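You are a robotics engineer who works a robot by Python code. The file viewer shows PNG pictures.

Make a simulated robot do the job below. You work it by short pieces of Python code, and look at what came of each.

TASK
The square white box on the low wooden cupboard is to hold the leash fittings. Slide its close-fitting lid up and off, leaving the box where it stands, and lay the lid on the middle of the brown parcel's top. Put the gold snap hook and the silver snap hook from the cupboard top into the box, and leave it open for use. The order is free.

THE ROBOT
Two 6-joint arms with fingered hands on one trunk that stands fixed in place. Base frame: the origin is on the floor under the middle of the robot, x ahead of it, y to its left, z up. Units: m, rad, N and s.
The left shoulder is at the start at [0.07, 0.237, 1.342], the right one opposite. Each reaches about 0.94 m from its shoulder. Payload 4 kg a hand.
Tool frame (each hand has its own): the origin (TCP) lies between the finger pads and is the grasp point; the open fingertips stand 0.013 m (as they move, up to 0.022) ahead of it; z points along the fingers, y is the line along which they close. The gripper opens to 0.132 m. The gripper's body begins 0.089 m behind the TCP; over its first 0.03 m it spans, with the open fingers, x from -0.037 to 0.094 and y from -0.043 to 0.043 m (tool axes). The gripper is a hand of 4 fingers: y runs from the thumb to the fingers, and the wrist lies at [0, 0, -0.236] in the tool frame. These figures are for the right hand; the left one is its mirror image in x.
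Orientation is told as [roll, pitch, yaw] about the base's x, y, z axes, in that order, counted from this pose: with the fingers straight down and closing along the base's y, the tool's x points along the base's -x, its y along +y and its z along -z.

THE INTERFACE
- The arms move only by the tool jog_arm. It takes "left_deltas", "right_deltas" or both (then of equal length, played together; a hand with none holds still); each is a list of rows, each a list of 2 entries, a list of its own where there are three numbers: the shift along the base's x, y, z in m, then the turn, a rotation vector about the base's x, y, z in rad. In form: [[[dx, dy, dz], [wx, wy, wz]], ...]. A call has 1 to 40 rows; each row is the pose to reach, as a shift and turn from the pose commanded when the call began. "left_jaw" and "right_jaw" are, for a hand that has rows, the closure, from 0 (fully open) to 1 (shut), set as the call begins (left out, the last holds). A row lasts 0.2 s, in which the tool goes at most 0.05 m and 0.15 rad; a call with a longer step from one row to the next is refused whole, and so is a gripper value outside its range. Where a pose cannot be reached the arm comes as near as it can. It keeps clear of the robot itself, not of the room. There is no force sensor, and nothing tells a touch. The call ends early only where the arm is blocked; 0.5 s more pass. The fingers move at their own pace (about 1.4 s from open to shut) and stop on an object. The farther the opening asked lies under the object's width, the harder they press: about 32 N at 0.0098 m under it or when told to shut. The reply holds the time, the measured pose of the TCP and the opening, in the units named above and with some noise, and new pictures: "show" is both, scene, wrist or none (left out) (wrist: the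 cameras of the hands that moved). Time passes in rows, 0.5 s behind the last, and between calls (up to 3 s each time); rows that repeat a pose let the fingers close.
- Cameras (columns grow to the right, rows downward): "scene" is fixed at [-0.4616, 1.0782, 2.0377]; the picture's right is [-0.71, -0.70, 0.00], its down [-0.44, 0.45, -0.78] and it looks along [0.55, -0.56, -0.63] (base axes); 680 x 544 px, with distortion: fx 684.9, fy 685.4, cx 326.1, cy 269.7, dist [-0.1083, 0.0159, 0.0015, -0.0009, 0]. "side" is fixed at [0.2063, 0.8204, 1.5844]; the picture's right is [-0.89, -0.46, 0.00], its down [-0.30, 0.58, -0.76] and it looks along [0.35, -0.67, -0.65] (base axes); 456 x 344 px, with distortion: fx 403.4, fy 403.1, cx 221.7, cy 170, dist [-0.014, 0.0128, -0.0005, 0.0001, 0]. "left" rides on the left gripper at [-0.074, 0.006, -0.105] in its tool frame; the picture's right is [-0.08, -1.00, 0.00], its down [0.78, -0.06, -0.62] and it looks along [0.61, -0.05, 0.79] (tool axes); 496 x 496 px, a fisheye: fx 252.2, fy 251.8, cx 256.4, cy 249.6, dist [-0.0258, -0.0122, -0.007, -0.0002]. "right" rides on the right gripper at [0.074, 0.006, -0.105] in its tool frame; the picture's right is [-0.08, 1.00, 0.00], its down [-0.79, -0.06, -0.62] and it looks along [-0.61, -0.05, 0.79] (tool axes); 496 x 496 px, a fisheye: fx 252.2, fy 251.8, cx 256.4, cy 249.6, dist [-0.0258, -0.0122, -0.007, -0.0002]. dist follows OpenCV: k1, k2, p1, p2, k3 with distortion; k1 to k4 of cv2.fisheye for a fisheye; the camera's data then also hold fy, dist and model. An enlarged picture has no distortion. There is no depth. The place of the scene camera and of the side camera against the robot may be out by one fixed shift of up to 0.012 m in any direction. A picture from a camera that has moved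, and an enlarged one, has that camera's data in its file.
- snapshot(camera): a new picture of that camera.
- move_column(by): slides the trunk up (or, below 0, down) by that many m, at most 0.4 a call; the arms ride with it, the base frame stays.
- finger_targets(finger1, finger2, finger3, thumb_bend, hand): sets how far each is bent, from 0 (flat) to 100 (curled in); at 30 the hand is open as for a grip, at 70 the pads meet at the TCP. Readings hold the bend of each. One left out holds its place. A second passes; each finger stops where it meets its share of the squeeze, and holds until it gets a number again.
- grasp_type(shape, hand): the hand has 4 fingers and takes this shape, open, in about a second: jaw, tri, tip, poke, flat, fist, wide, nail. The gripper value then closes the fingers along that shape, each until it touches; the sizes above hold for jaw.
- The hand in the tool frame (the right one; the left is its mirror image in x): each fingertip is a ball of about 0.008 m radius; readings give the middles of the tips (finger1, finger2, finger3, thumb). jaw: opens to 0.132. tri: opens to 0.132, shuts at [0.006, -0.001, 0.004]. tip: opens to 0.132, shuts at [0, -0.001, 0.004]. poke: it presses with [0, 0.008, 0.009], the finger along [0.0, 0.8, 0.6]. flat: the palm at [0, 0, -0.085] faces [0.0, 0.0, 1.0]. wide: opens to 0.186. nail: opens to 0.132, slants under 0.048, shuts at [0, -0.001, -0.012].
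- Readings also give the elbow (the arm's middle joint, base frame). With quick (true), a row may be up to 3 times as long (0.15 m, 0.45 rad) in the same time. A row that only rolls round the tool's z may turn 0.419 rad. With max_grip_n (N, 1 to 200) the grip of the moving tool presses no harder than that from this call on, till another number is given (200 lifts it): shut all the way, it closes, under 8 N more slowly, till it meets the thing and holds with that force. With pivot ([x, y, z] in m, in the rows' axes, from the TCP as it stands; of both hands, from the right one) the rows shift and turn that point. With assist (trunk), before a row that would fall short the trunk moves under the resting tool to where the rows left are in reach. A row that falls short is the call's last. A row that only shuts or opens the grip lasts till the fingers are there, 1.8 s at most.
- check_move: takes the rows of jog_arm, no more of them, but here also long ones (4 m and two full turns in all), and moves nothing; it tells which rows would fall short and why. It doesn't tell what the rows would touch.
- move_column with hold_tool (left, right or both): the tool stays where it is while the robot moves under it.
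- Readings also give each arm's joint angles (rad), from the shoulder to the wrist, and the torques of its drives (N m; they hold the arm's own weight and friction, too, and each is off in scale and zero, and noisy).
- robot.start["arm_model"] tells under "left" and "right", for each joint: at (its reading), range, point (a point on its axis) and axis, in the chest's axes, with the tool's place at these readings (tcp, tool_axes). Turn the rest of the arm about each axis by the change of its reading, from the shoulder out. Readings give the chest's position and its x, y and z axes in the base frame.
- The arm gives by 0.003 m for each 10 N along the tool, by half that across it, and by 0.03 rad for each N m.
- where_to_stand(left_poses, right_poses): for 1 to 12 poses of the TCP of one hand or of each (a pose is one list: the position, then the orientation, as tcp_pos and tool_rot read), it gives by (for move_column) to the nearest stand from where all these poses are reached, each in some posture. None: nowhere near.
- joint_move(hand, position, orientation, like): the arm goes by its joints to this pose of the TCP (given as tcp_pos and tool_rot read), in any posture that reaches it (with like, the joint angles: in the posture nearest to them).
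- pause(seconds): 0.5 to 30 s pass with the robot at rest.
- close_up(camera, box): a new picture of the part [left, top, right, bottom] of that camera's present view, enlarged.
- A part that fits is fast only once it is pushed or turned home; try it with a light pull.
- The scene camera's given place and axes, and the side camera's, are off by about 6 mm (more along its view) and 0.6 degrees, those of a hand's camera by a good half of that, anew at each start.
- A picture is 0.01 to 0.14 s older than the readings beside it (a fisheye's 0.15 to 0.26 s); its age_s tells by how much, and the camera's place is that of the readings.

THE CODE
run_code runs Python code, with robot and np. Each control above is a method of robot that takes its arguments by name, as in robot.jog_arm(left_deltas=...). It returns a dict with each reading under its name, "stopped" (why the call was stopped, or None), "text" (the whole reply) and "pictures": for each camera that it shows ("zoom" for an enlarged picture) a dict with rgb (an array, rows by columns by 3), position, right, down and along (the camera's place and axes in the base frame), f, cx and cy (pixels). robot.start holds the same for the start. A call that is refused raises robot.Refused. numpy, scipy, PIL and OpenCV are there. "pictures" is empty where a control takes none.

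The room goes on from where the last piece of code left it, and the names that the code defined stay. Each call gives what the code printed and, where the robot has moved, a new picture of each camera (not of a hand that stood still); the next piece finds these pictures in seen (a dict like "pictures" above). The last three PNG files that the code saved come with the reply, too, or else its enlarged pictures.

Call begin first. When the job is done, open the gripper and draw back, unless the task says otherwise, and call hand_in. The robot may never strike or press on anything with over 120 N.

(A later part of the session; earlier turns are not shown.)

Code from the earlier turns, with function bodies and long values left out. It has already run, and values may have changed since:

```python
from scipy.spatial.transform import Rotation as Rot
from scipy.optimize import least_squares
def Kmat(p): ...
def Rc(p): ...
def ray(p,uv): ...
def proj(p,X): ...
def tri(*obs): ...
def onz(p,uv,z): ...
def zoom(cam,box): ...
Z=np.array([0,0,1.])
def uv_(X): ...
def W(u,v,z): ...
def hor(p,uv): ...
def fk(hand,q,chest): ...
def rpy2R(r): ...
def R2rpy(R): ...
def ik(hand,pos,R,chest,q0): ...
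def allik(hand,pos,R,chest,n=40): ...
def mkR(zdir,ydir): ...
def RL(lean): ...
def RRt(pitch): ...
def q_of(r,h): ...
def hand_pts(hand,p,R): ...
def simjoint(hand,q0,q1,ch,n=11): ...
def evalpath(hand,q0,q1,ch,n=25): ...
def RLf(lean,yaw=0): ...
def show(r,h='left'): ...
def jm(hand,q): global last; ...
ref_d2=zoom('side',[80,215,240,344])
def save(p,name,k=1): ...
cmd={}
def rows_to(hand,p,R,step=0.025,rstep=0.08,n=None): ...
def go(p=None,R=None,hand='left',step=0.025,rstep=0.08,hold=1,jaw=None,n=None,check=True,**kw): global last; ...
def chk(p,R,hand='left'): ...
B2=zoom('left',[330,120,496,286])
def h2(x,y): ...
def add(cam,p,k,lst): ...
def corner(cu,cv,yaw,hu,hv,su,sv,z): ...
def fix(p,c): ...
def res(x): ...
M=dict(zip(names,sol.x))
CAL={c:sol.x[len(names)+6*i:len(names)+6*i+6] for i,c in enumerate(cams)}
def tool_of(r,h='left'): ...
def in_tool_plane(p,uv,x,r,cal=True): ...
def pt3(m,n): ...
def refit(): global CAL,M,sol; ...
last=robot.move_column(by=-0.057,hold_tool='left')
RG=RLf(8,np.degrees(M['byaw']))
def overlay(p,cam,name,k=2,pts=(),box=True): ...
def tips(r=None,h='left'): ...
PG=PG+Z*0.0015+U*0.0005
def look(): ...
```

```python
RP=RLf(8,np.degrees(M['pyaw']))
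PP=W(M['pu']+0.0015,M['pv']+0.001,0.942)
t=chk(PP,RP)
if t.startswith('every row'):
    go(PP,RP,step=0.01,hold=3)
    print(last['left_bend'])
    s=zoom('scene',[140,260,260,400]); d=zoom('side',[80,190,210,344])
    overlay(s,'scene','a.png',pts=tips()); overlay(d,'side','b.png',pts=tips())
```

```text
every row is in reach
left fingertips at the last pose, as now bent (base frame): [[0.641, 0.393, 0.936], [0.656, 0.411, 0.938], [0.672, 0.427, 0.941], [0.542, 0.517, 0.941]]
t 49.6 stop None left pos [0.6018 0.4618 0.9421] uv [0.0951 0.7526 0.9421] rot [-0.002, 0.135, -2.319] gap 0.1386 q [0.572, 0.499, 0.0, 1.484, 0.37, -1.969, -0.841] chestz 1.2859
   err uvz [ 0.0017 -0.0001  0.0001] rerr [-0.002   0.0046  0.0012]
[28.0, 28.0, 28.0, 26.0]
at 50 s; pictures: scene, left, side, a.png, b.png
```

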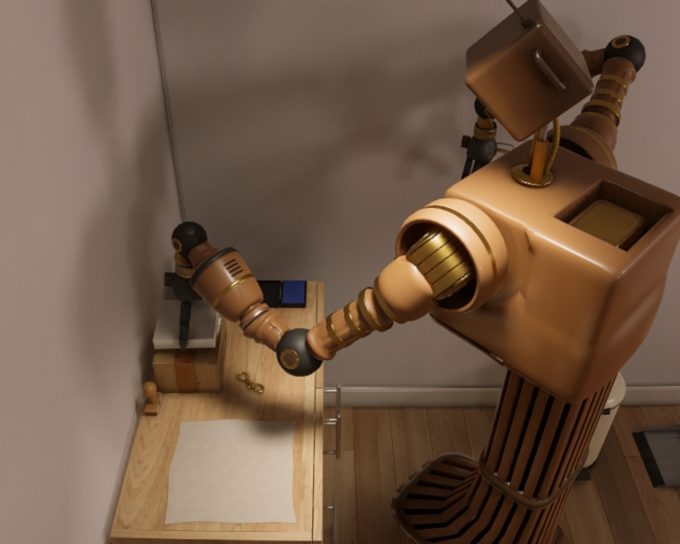

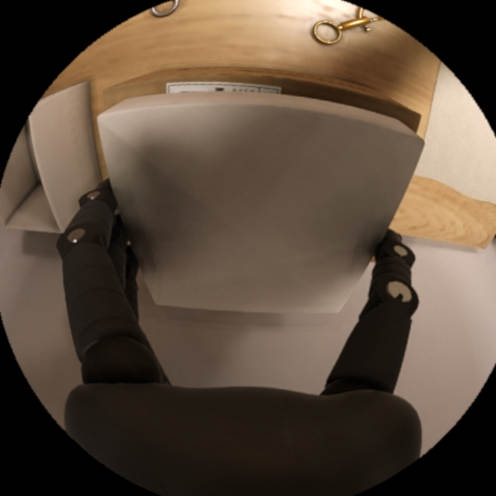

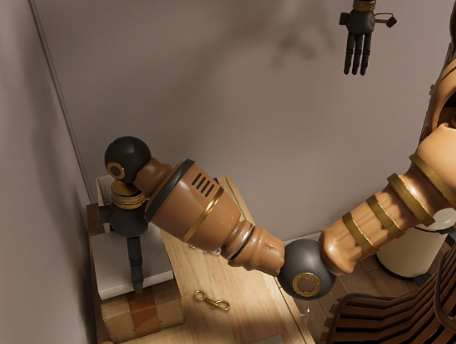

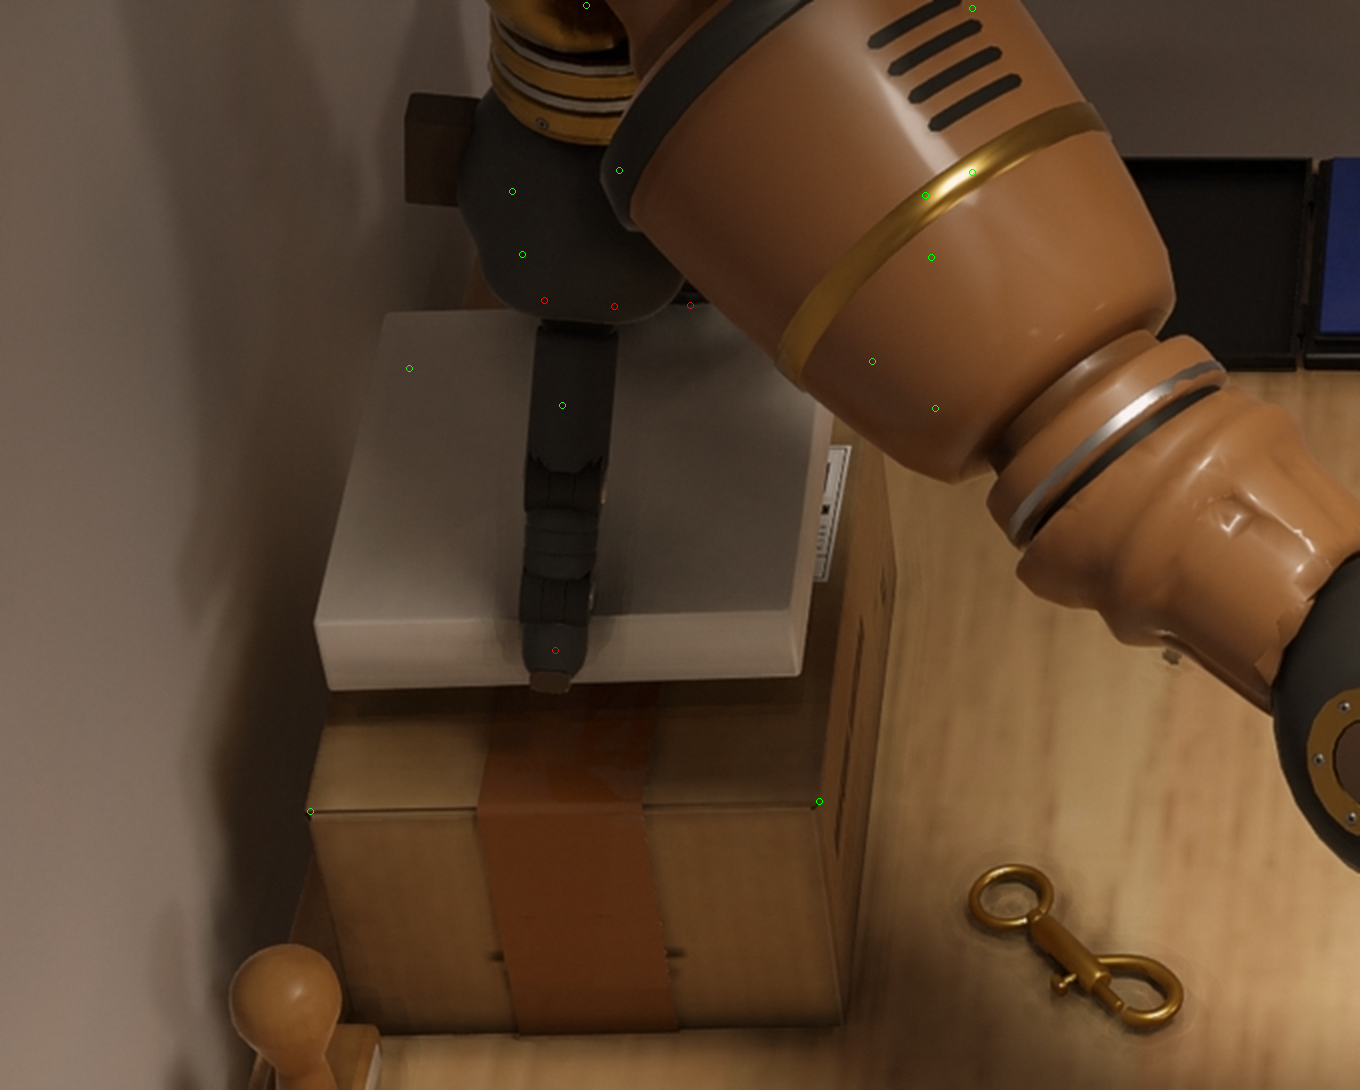

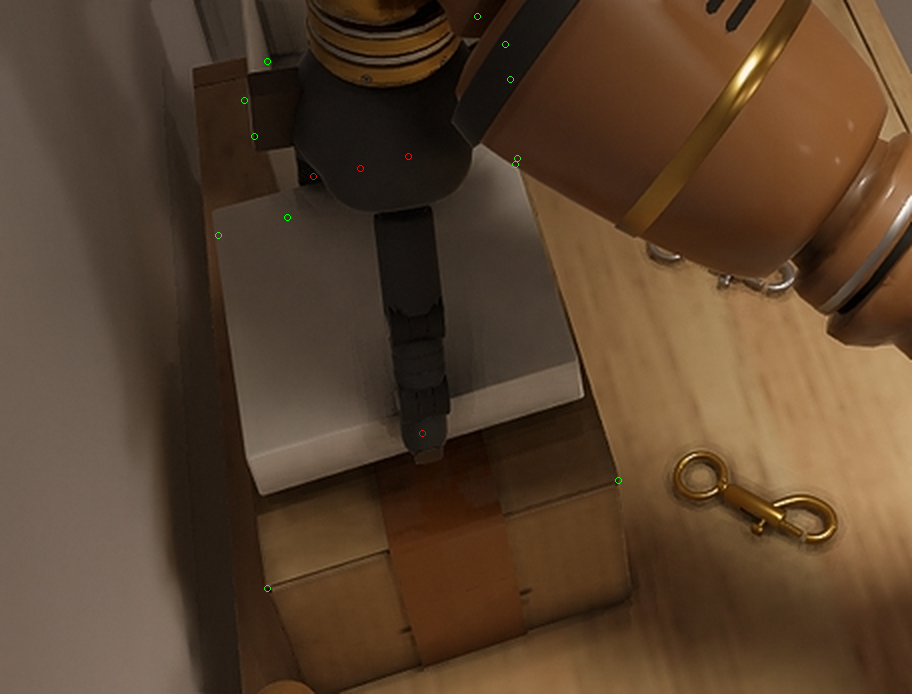

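```python
def lidfit(obs,x0):
    def r(x):
        out=[]
        for cam,p,(k,su,sv),uv in obs:
            X=corner(x[0],x[1],x[2],0.069,0.069,su,sv,x[3]+(0.0273 if k=='lt' else 0))
            o,dd=ray(fix(p,CAL[cam]),h2(*uv)); out+=list(np.cross(X-o,dd))
        return out
    s_=least_squares(r,x0); return s_.x,np.abs(s_.fun).max()
Lc=robot.snapshot(camera='left')['pictures']['left']
x,e=lidfit([('scene',s,('ll',-1,1),(330,690)),('scene',s,('ll',-1,-1),(800,675)),('scene',s,('lt',-1,1),(314,623)),('scene',s,('lt',1,1),(385,313)),('side',d,('ll',-1,1),(261,496)),('side',d,('ll',-1,-1),(585,397)),('side',d,('lt',1,1),(212,210)),
 ('left',Lc,('lt',1,-1),(195,233)),('left',Lc,('lt',-1,-1),(850,282)),('left',Lc,('lt',-1,1),(679,626)),('left',Lc,('lt',1,1),(312,610))],[0.09,0.75,0.04,0.92])
print('lid',x,e,'parcel',M['pu'],M['pv'],M['pyaw'],M['ptz'])
PP2=PP+W(M['pu']-x[0],M['pv']-x[1],0); print(uv_(PP2))
PP2[2]=0.925
go(PP2,RP,step=0.003,hold=1); print(last['left_joint torques'])
for z in [0.921,0.919,0.9175]:
    PP2[2]=z; go(PP2,RP,step=0.001,hold=1); print(last['left_joint torques'])
s=zoom('scene',[140,290,240,390]); d=zoom('side',[80,220,200,344])
overlay(s,'scene','a.png',pts=tips()); overlay(d,'side','b.png',pts=tips())
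```

```text
lid [0.0925 0.7528 0.0477 0.9196] 0.0015882434925608424 parcel 0.0918332008957402 0.7516457591469876 0.041524503995819605 0.8973201095811715
[0.0927 0.7515 0.942 ]
t 51.1 stop None left pos [0.599  0.4618 0.9262] uv [0.0931 0.7506 0.9262] rot [-0.002, 0.135, -2.319] gap 0.1386 q [0.545, 0.496, 0.0, 1.475, 0.368, -1.932, -0.84] chestz 1.2859
   err uvz [ 0.0004 -0.0009  0.0012] rerr [-0.002   0.0046  0.0012]
[20.58, 9.87, 0.11, 6.9, -0.32, 0.13, 0.07]
t 52.4 stop None left pos [0.6002 0.46   0.9225] uv [0.0952 0.7502 0.9225] rot [0.0, 0.138, -2.319] gap 0.1386 q [0.541, 0.494, 0.0, 1.473, 0.367, -1.927, -0.84] chestz 1.286
   err uvz [ 0.0026 -0.0013  0.0015] rerr [-0.0012  0.0011  0.0009]
[18.33, 8.91, 0.21, 6.3, 0.12, -0.09, 0.05]
t 53.5 stop None left pos [0.5995 0.4604 0.9223] uv [0.0944 0.75   0.9223] rot [0.001, 0.14, -2.319] gap 0.1387 q [0.538, 0.496, 0.0, 1.475, 0.37, -1.922, -0.84] chestz 1.286
   err uvz [ 0.0018 -0.0015  0.0033] rerr [-0.0004 -0.001   0.0008]
[15.59, 9.47, -0.21, 5.14, -0.09, -0.25, 0.07]
t 54.2 stop None left pos [0.5995 0.4601 0.922 ] uv [0.0946 0.7498 0.922 ] rot [0.001, 0.14, -2.319] gap 0.1387 q [0.538, 0.494, 0.0, 1.473, 0.367, -1.92, -0.84] chestz 1.2868
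   err uvz [ 0.002  -0.0017  0.0045] rerr [-0.0004 -0.001   0.0008]
[15.79, 8.22, 0.0, 4.61, 0.13, -0.17, 0.04]
at 54 s; pictures: scene, left, side, a.png, b.png
```

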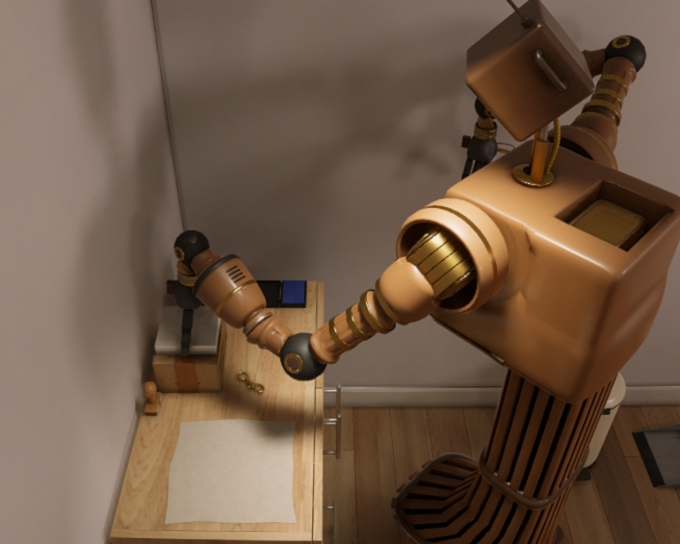

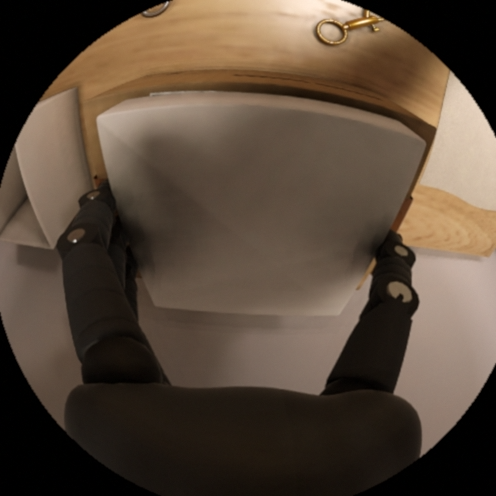

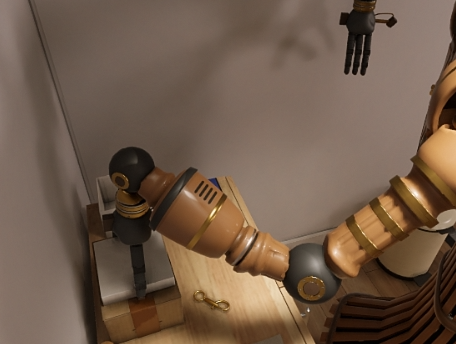

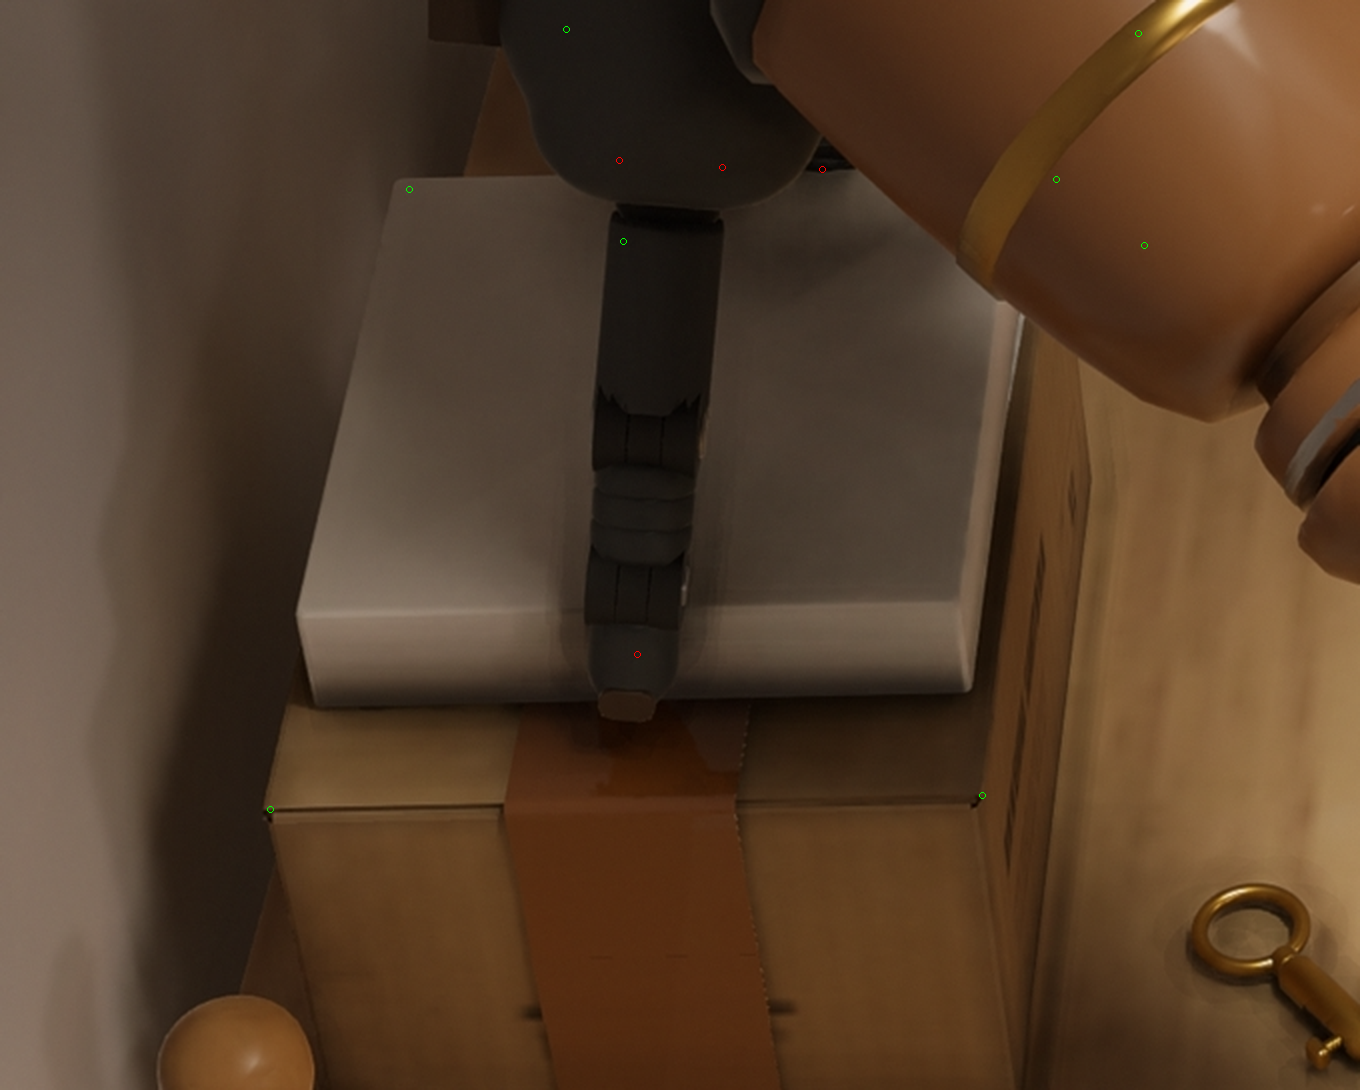

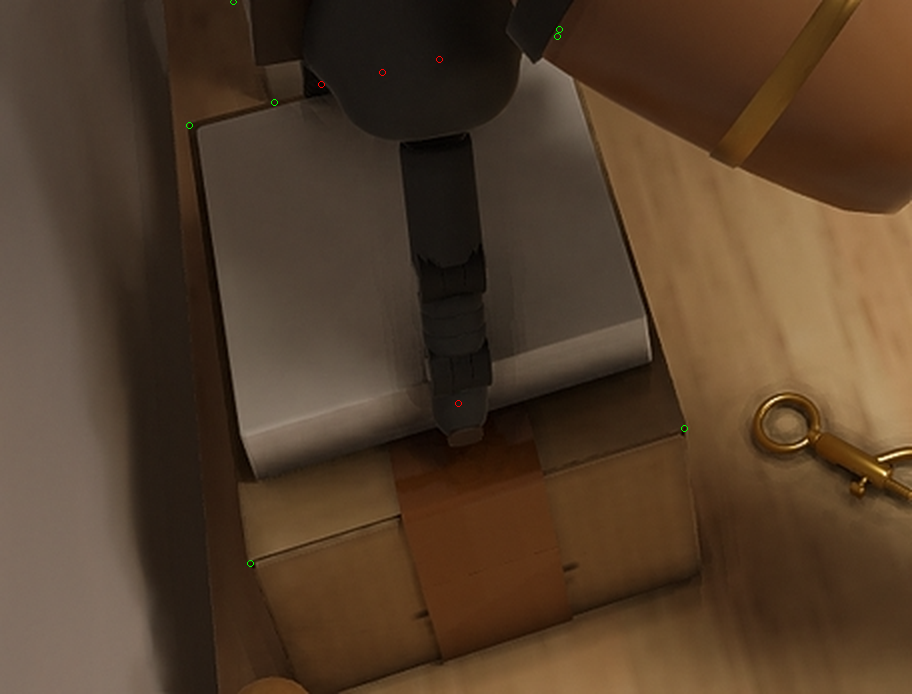

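```python
PP2[2]=0.9215; go(PP2,RP,step=0.002,hold=1)
go(jaw=0.1,hold=5); print(last['left_bend'],[uv_(x) for x in tips()])
assert last['left_finger_gap']>0.155
def column(by,**kw):
    global last
    z0=last['chest position'][2]
    last=robot.move_column(by=by,**kw); show(last)
    for h in('left','right'):
        if kw.get('hold_tool') not in (h,'both'): cmd[h][0]=cmd[h][0]+Z*(last['chest position'][2]-z0)
column(0.07)
s=zoom('scene',[140,290,240,390]); d=zoom('side',[80,220,200,344])
overlay(s,'scene','a.png'); overlay(d,'side','b.png')
```

```text
t 56.1 stop None left pos [0.5993 0.4619 0.9236] uv [0.0932 0.7509 0.9236] rot [0.0, 0.138, -2.319] gap 0.137 q [0.541, 0.496, 0.0, 1.473, 0.367, -1.925, -0.841] chestz 1.2867
   err uvz [ 0.0006 -0.0006  0.0021] rerr [-0.0012  0.0011  0.0009]
t 58.2 stop None left pos [0.5984 0.4614 0.9208] uv [0.0929 0.7499 0.9208] rot [0.001, 0.138, -2.319] gap 0.167 q [0.539, 0.496, 0.0, 1.471, 0.368, -1.922, -0.841] chestz 1.2866
   err uvz [ 0.0003 -0.0016 -0.0007] rerr [-0.0019  0.0004  0.0008]
[13.0, 14.0, 14.0, 0.0] [array([0.186 , 0.7301, 0.9237]), array([0.1841, 0.7521, 0.9273]), array([0.1831, 0.7762, 0.9307]), array([-0.0009,  0.7442,  0.9288])]
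t 59.6 stop None left pos [0.599  0.4633 0.9903] uv [0.092  0.7517 0.9903] rot [0.0, 0.138, -2.319] gap 0.167 q [0.539, 0.497, 0.0, 1.473, 0.37, -1.922, -0.841] chestz 1.3553
at 60 s; pictures: scene, right, left, side, a.png, b.png
```

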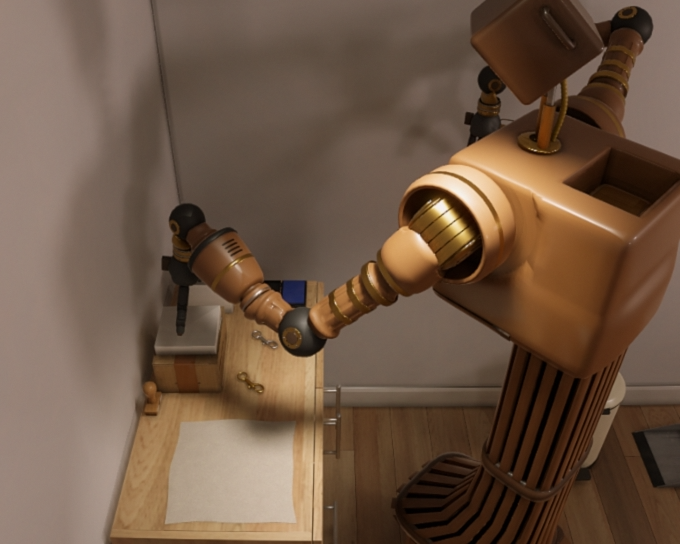

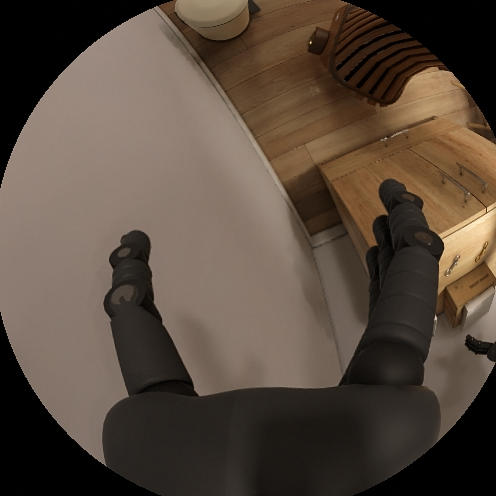

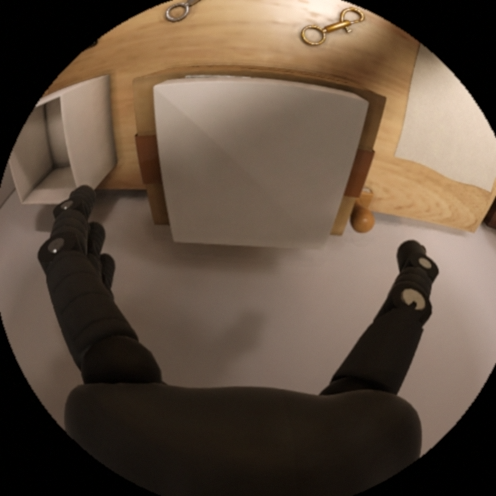

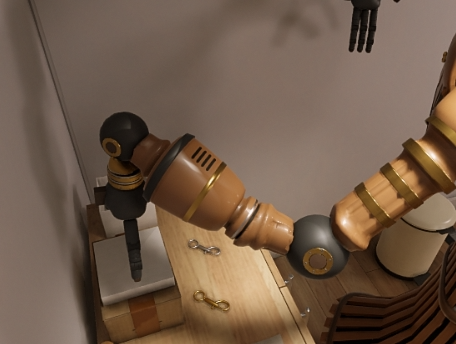

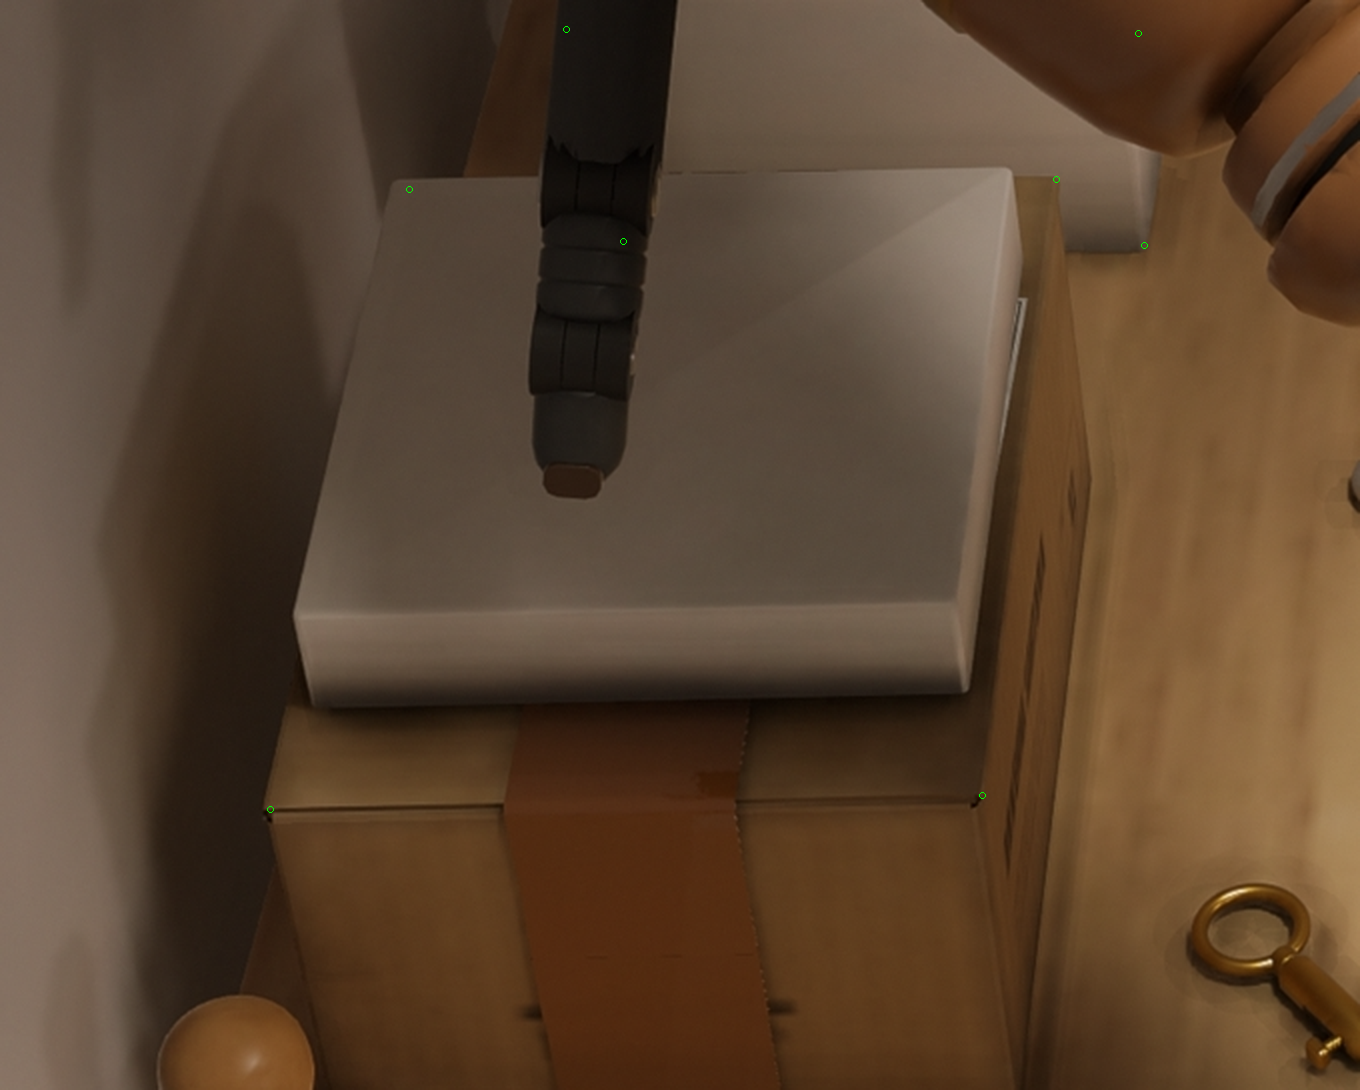

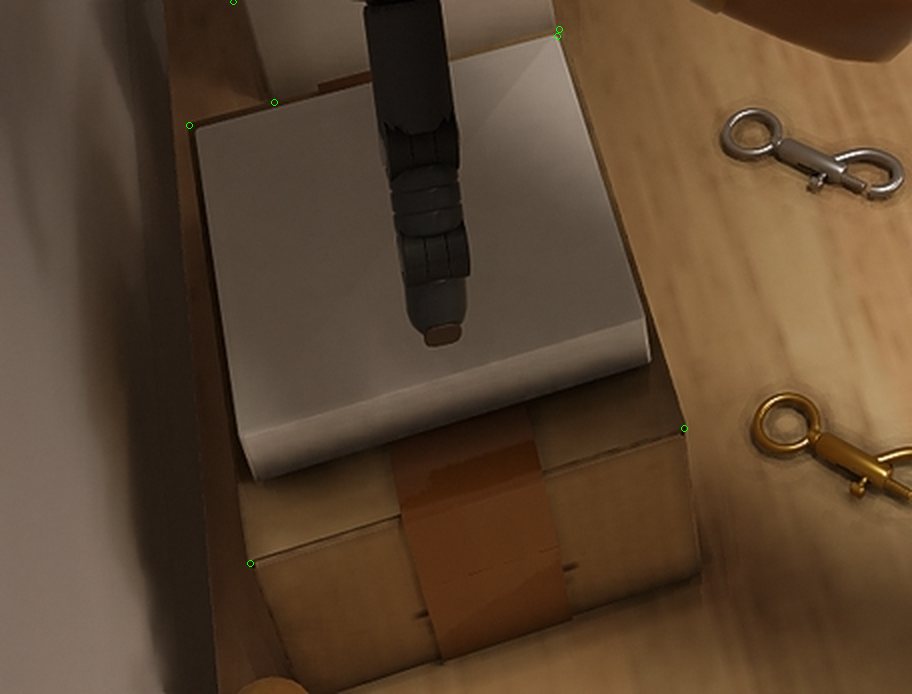

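```python
zh=0.8055
def P_(p,cam,uv,z=zh,k=2): return onz(fix(p,CAL[cam]),h2(*uv) if k==2 else uv,z)
for n,uv in [('g ring',(667,433)),('g b0',(698,454)),('g b1',(762,485)),('g end',(831,495)),('g knob',(733,499)),('s ring',(632,155)),('s b0',(661,170)),('s b1',(720,190)),('s end',(780,195)),('s knob',(695,206))]:
    X=P_(ref_d2,'side',uv); print(n,X,uv_(X))
for n,uv in [('s ring',(399,505)),('s b0',(440,474)),('s b1',(533,412)),('s end',(615,308)),('s knob',(507,456)),('g b0',(680,565)),('g b1',(780,522))]:
    X=P_(B2,'left',uv); print(n,X,uv_(X))
def RY(yaw,lean=0,ldir=None):
    R=rpy2R([0,0,yaw])
    if lean:
        ld=np.array(ldir,float); ld/=np.linalg.norm(ld); R=Rot.from_rotvec(np.cross(-Z,ld)*np.radians(lean)).as_matrix()@R
    return R
chk(np.array([0.56,0.33,0.96]),RY(-2.9,15,[1,0,0]))
```

```text
g ring [0.4783 0.4089 0.8055] [0.0458 0.6276 0.8055]
g b0 [0.4623 0.4115 0.8055] [0.0327 0.6181 0.8055]
g b1 [0.4326 0.4118 0.8055] [0.0116 0.5972 0.8055]
g end [0.406  0.4031 0.8055] [-0.0009  0.5721  0.8055]
g knob [0.44   0.4226 0.8055] [0.0091 0.61   0.8055]
s ring [0.5651 0.2906 0.8055] [0.1909 0.6061 0.8055]
s b0 [0.5489 0.2921 0.8055] [0.1785 0.5956 0.8055]
s b1 [0.5193 0.2897 0.8055] [0.1593 0.5729 0.8055]
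s end [0.4937 0.2797 0.8055] [0.1485 0.5477 0.8055]
s knob [0.5249 0.3028 0.8055] [0.154  0.5861 0.8055]
s ring [0.5648 0.2876 0.8055] [0.1928 0.6038 0.8055]
s b0 [0.5488 0.2877 0.8055] [0.1815 0.5925 0.8055]
s b1 [0.5174 0.2908 0.8055] [0.1572 0.5723 0.8055]
s end [0.4948 0.2776 0.8055] [0.1507 0.5469 0.8055]
s knob [0.5261 0.3    0.8055] [0.1568 0.585  0.8055]
g b0 [0.4629 0.4071 0.8055] [0.0362 0.6153 0.8055]
g b1 [0.431  0.4124 0.8055] [0.01   0.5964 0.8055]
every row is in reach
left fingertips at the last pose, as now bent (base frame): [[0.558, 0.234, 0.967], [0.579, 0.241, 0.973], [0.601, 0.246, 0.98], [0.536, 0.421, 0.964]]
at 60 s; pictures: scene, side
```

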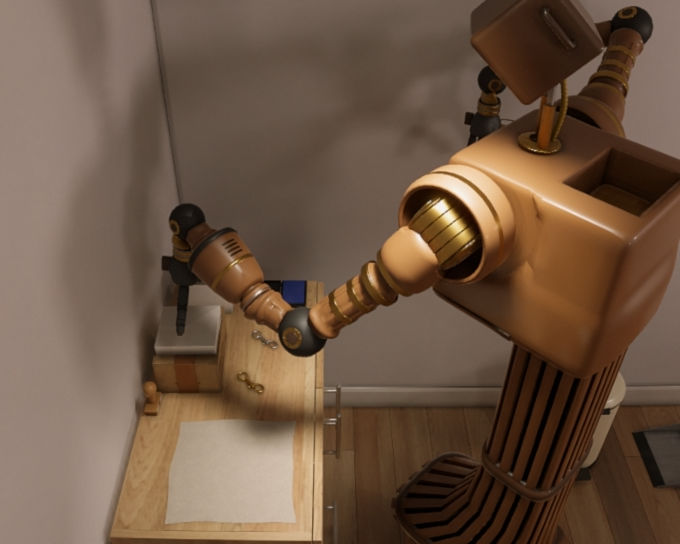

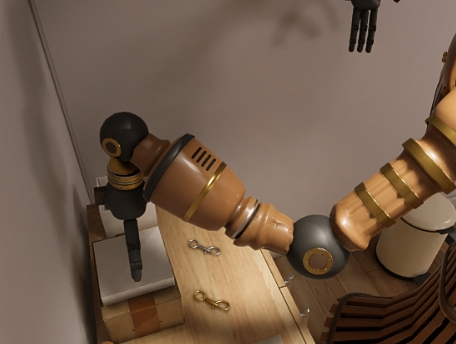

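```python
go(np.array([0.56,0.33,0.965]),RY(-2.9,15,[1,0,0]),step=0.02,hold=0)
last=robot.grasp_type(shape='nail',hand='left'); print(last['left_finger_gap'],last['left_fingertips'],last['left_bend'])
P=np.array([0.533,0.289,0.885]); t=chk(P,RY(np.pi))
if t.startswith('every row'):
    go(P,RY(np.pi),step=0.015,jaw=0.7,hold=4); print(last['left_fingertips'],last['left_bend'])
    d=zoom('side',[130,130,300,300]); s=zoom('scene',[200,240,320,370])
    overlay(d,'side','b.png',pts=tips(),box=False); overlay(s,'scene','a.png',pts=tips(),box=False)
```

```text
t 61.7 stop None left pos [0.5579 0.3287 0.9661] uv [0.1588 0.6278 0.9661] rot [0.063, 0.25, -2.892] gap 0.167 q [0.278, 0.326, 0.0, 1.871, 0.342, -1.873, -1.229] chestz 1.3553
   err uvz [-0.0006 -0.0024  0.0011] rerr [-0.      0.0041  0.0001]
0.1311 [[-0.0229, 0.1041, -0.0121], [0.0002, 0.0743, 0.005], [0.0225, 0.1032, -0.0122], [0.0005, -0.0771, 0.0026]] [1.0, 29.0, 1.0, 24.0]
every row is in reach
left fingertips at the last pose, as now bent (base frame): [[0.51, 0.185, 0.899], [0.533, 0.213, 0.882], [0.556, 0.185, 0.899], [0.533, 0.365, 0.884]]
t 65.3 stop None left pos [0.5329 0.2899 0.887 ] uv [0.1688 0.5827 0.887 ] rot [0.001, -0.001, 3.14] gap 0.0399 q [0.298, 0.145, 0.0, 1.651, 0.148, -1.948, -1.56] chestz 1.3553
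   err uvz [-0.0007  0.0006  0.002 ] rerr [-0.001   0.001  -0.0016]
[[-0.0231, 0.1016, -0.0118], [0.0006, 0.028, -0.0111], [0.0238, 0.1027, -0.012], [0.0, -0.0302, -0.0122]] [1.0, 62.0, 1.0, 43.0]
at 65 s; pictures: scene, left, side, b.png, a.png
```

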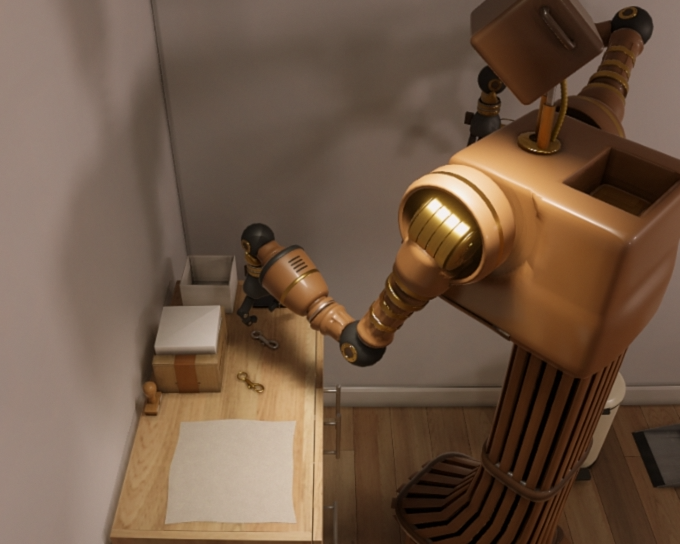

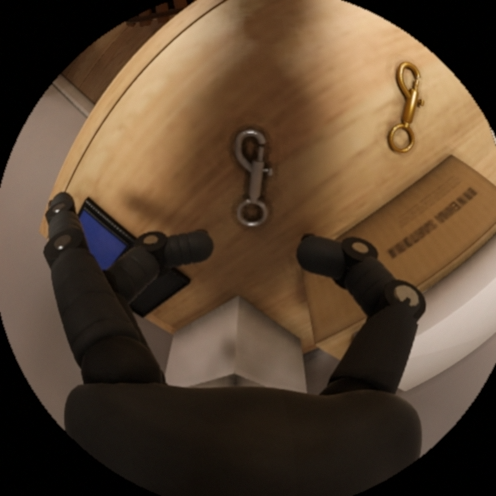

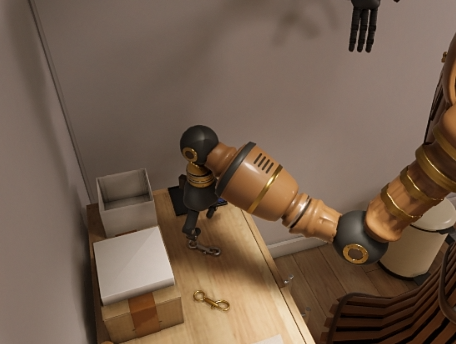

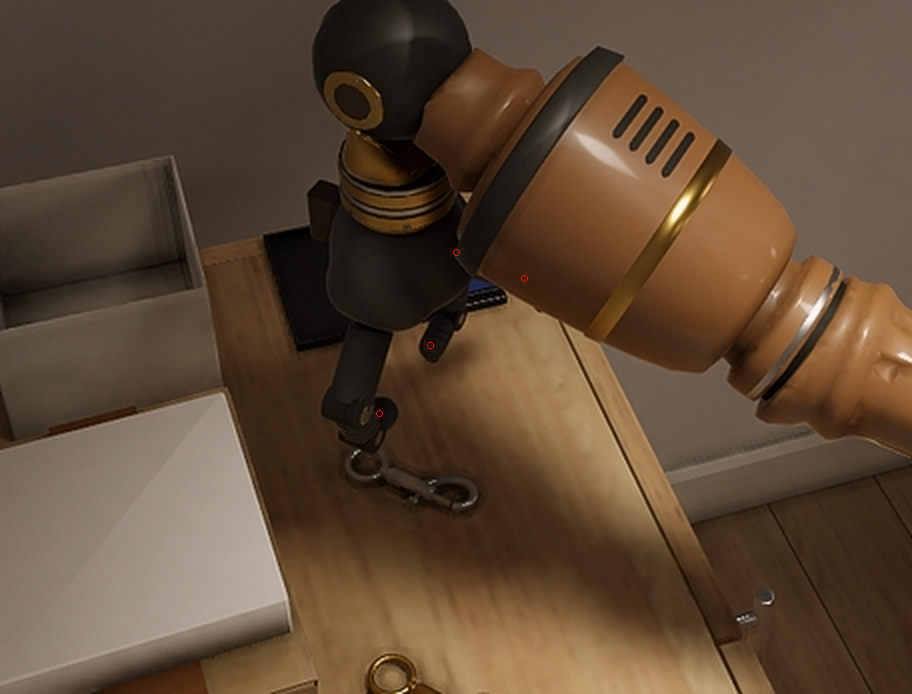

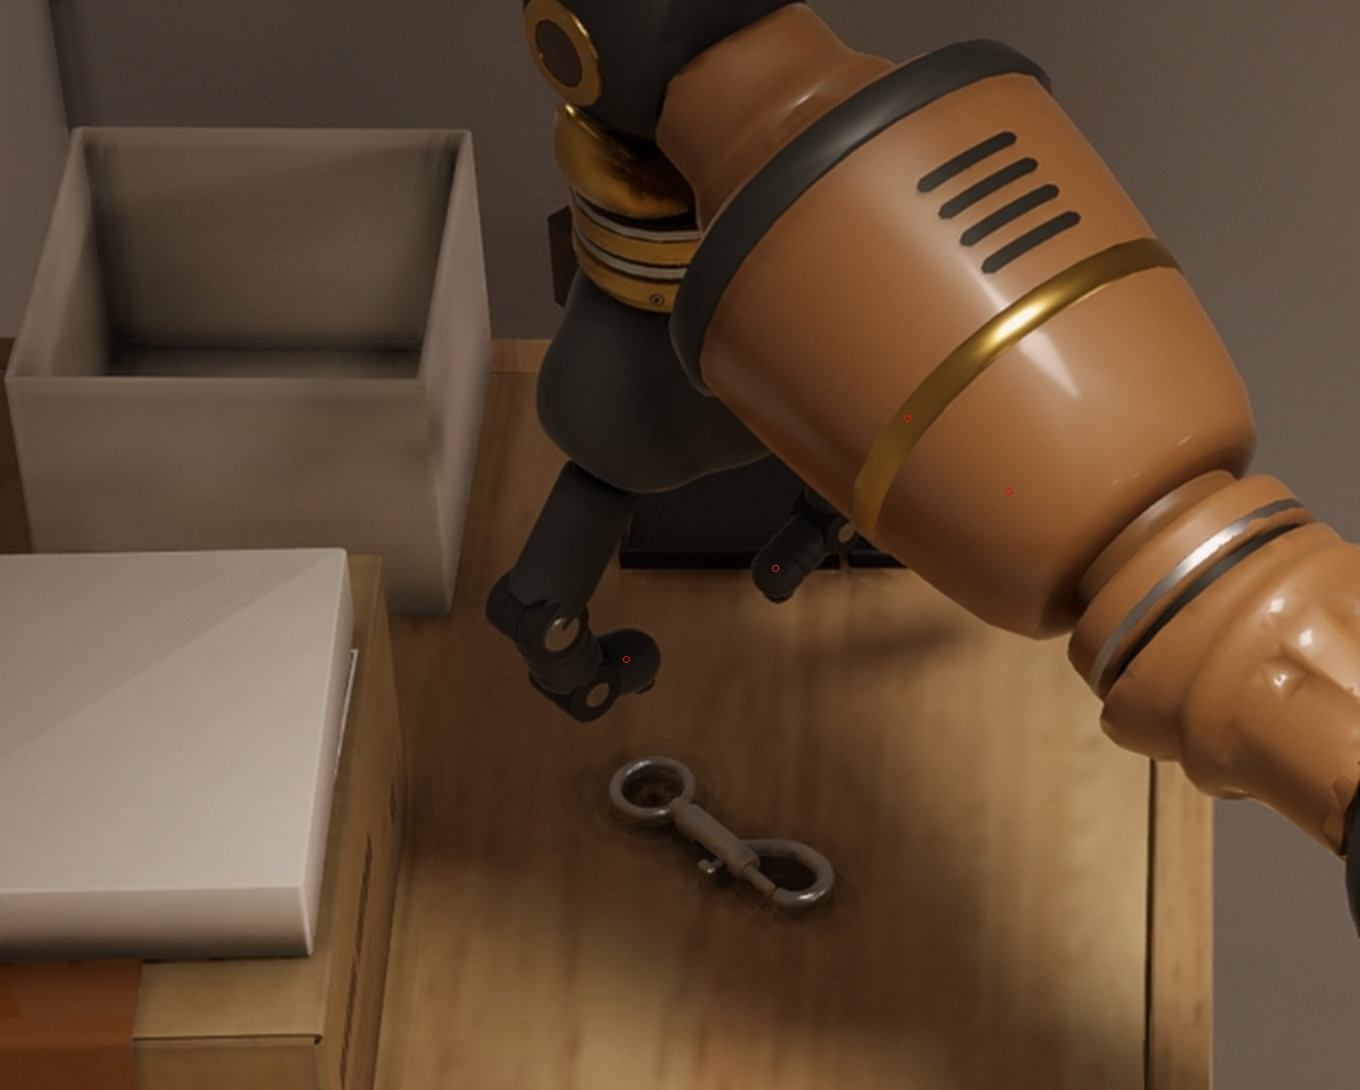

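```python
N0=robot.snapshot(camera='left')['pictures']['left']; rN=last
H1=zoom('left',[195,115,315,235]); H2=zoom('left',[350,50,460,160]); save(H1,'a.png',2); save(H2,'b.png',2)
for n,uv,x in [('f2 dist',(150,240),-0.009),('th dist',(360,248),-0.010),('th mid',(405,294),-0.011)]: print('nail',n,in_tool_plane(N0,uv,x,rN))
last=robot.grasp_type(shape='jaw',hand='left')
go(jaw=0.8,hold=5,max_grip_n=200); print(last['left_fingertips'],last['left_bend'])
J0=robot.snapshot(camera='left')['pictures']['left']; rJ=last; overlay(J0,'left','c.png',pts=tips(),box=False)
```

```text
nail f2 dist [-0.009   0.0466 -0.0202]
nail th dist [-0.01   -0.0502 -0.0183]
nail th mid [-0.011  -0.0613 -0.0489]
t 69.4 stop None left pos [0.5329 0.2898 0.887 ] uv [0.1688 0.5826 0.887 ] rot [0.001, -0.001, 3.14] gap 0.0267 q [0.298, 0.145, 0.0, 1.651, 0.148, -1.948, -1.56] chestz 1.3553
   err uvz [-0.0006  0.0005  0.002 ] rerr [-0.001   0.001  -0.0016]
[[-0.0233, 0.02, 0.0048], [-0.0002, 0.0218, 0.0051], [0.0229, 0.0205, 0.0052], [0.0, -0.0235, 0.0029]] [63.0, 62.0, 62.0, 62.0]
at 69 s; pictures: scene, left, side, a.png, b.png, c.png
```

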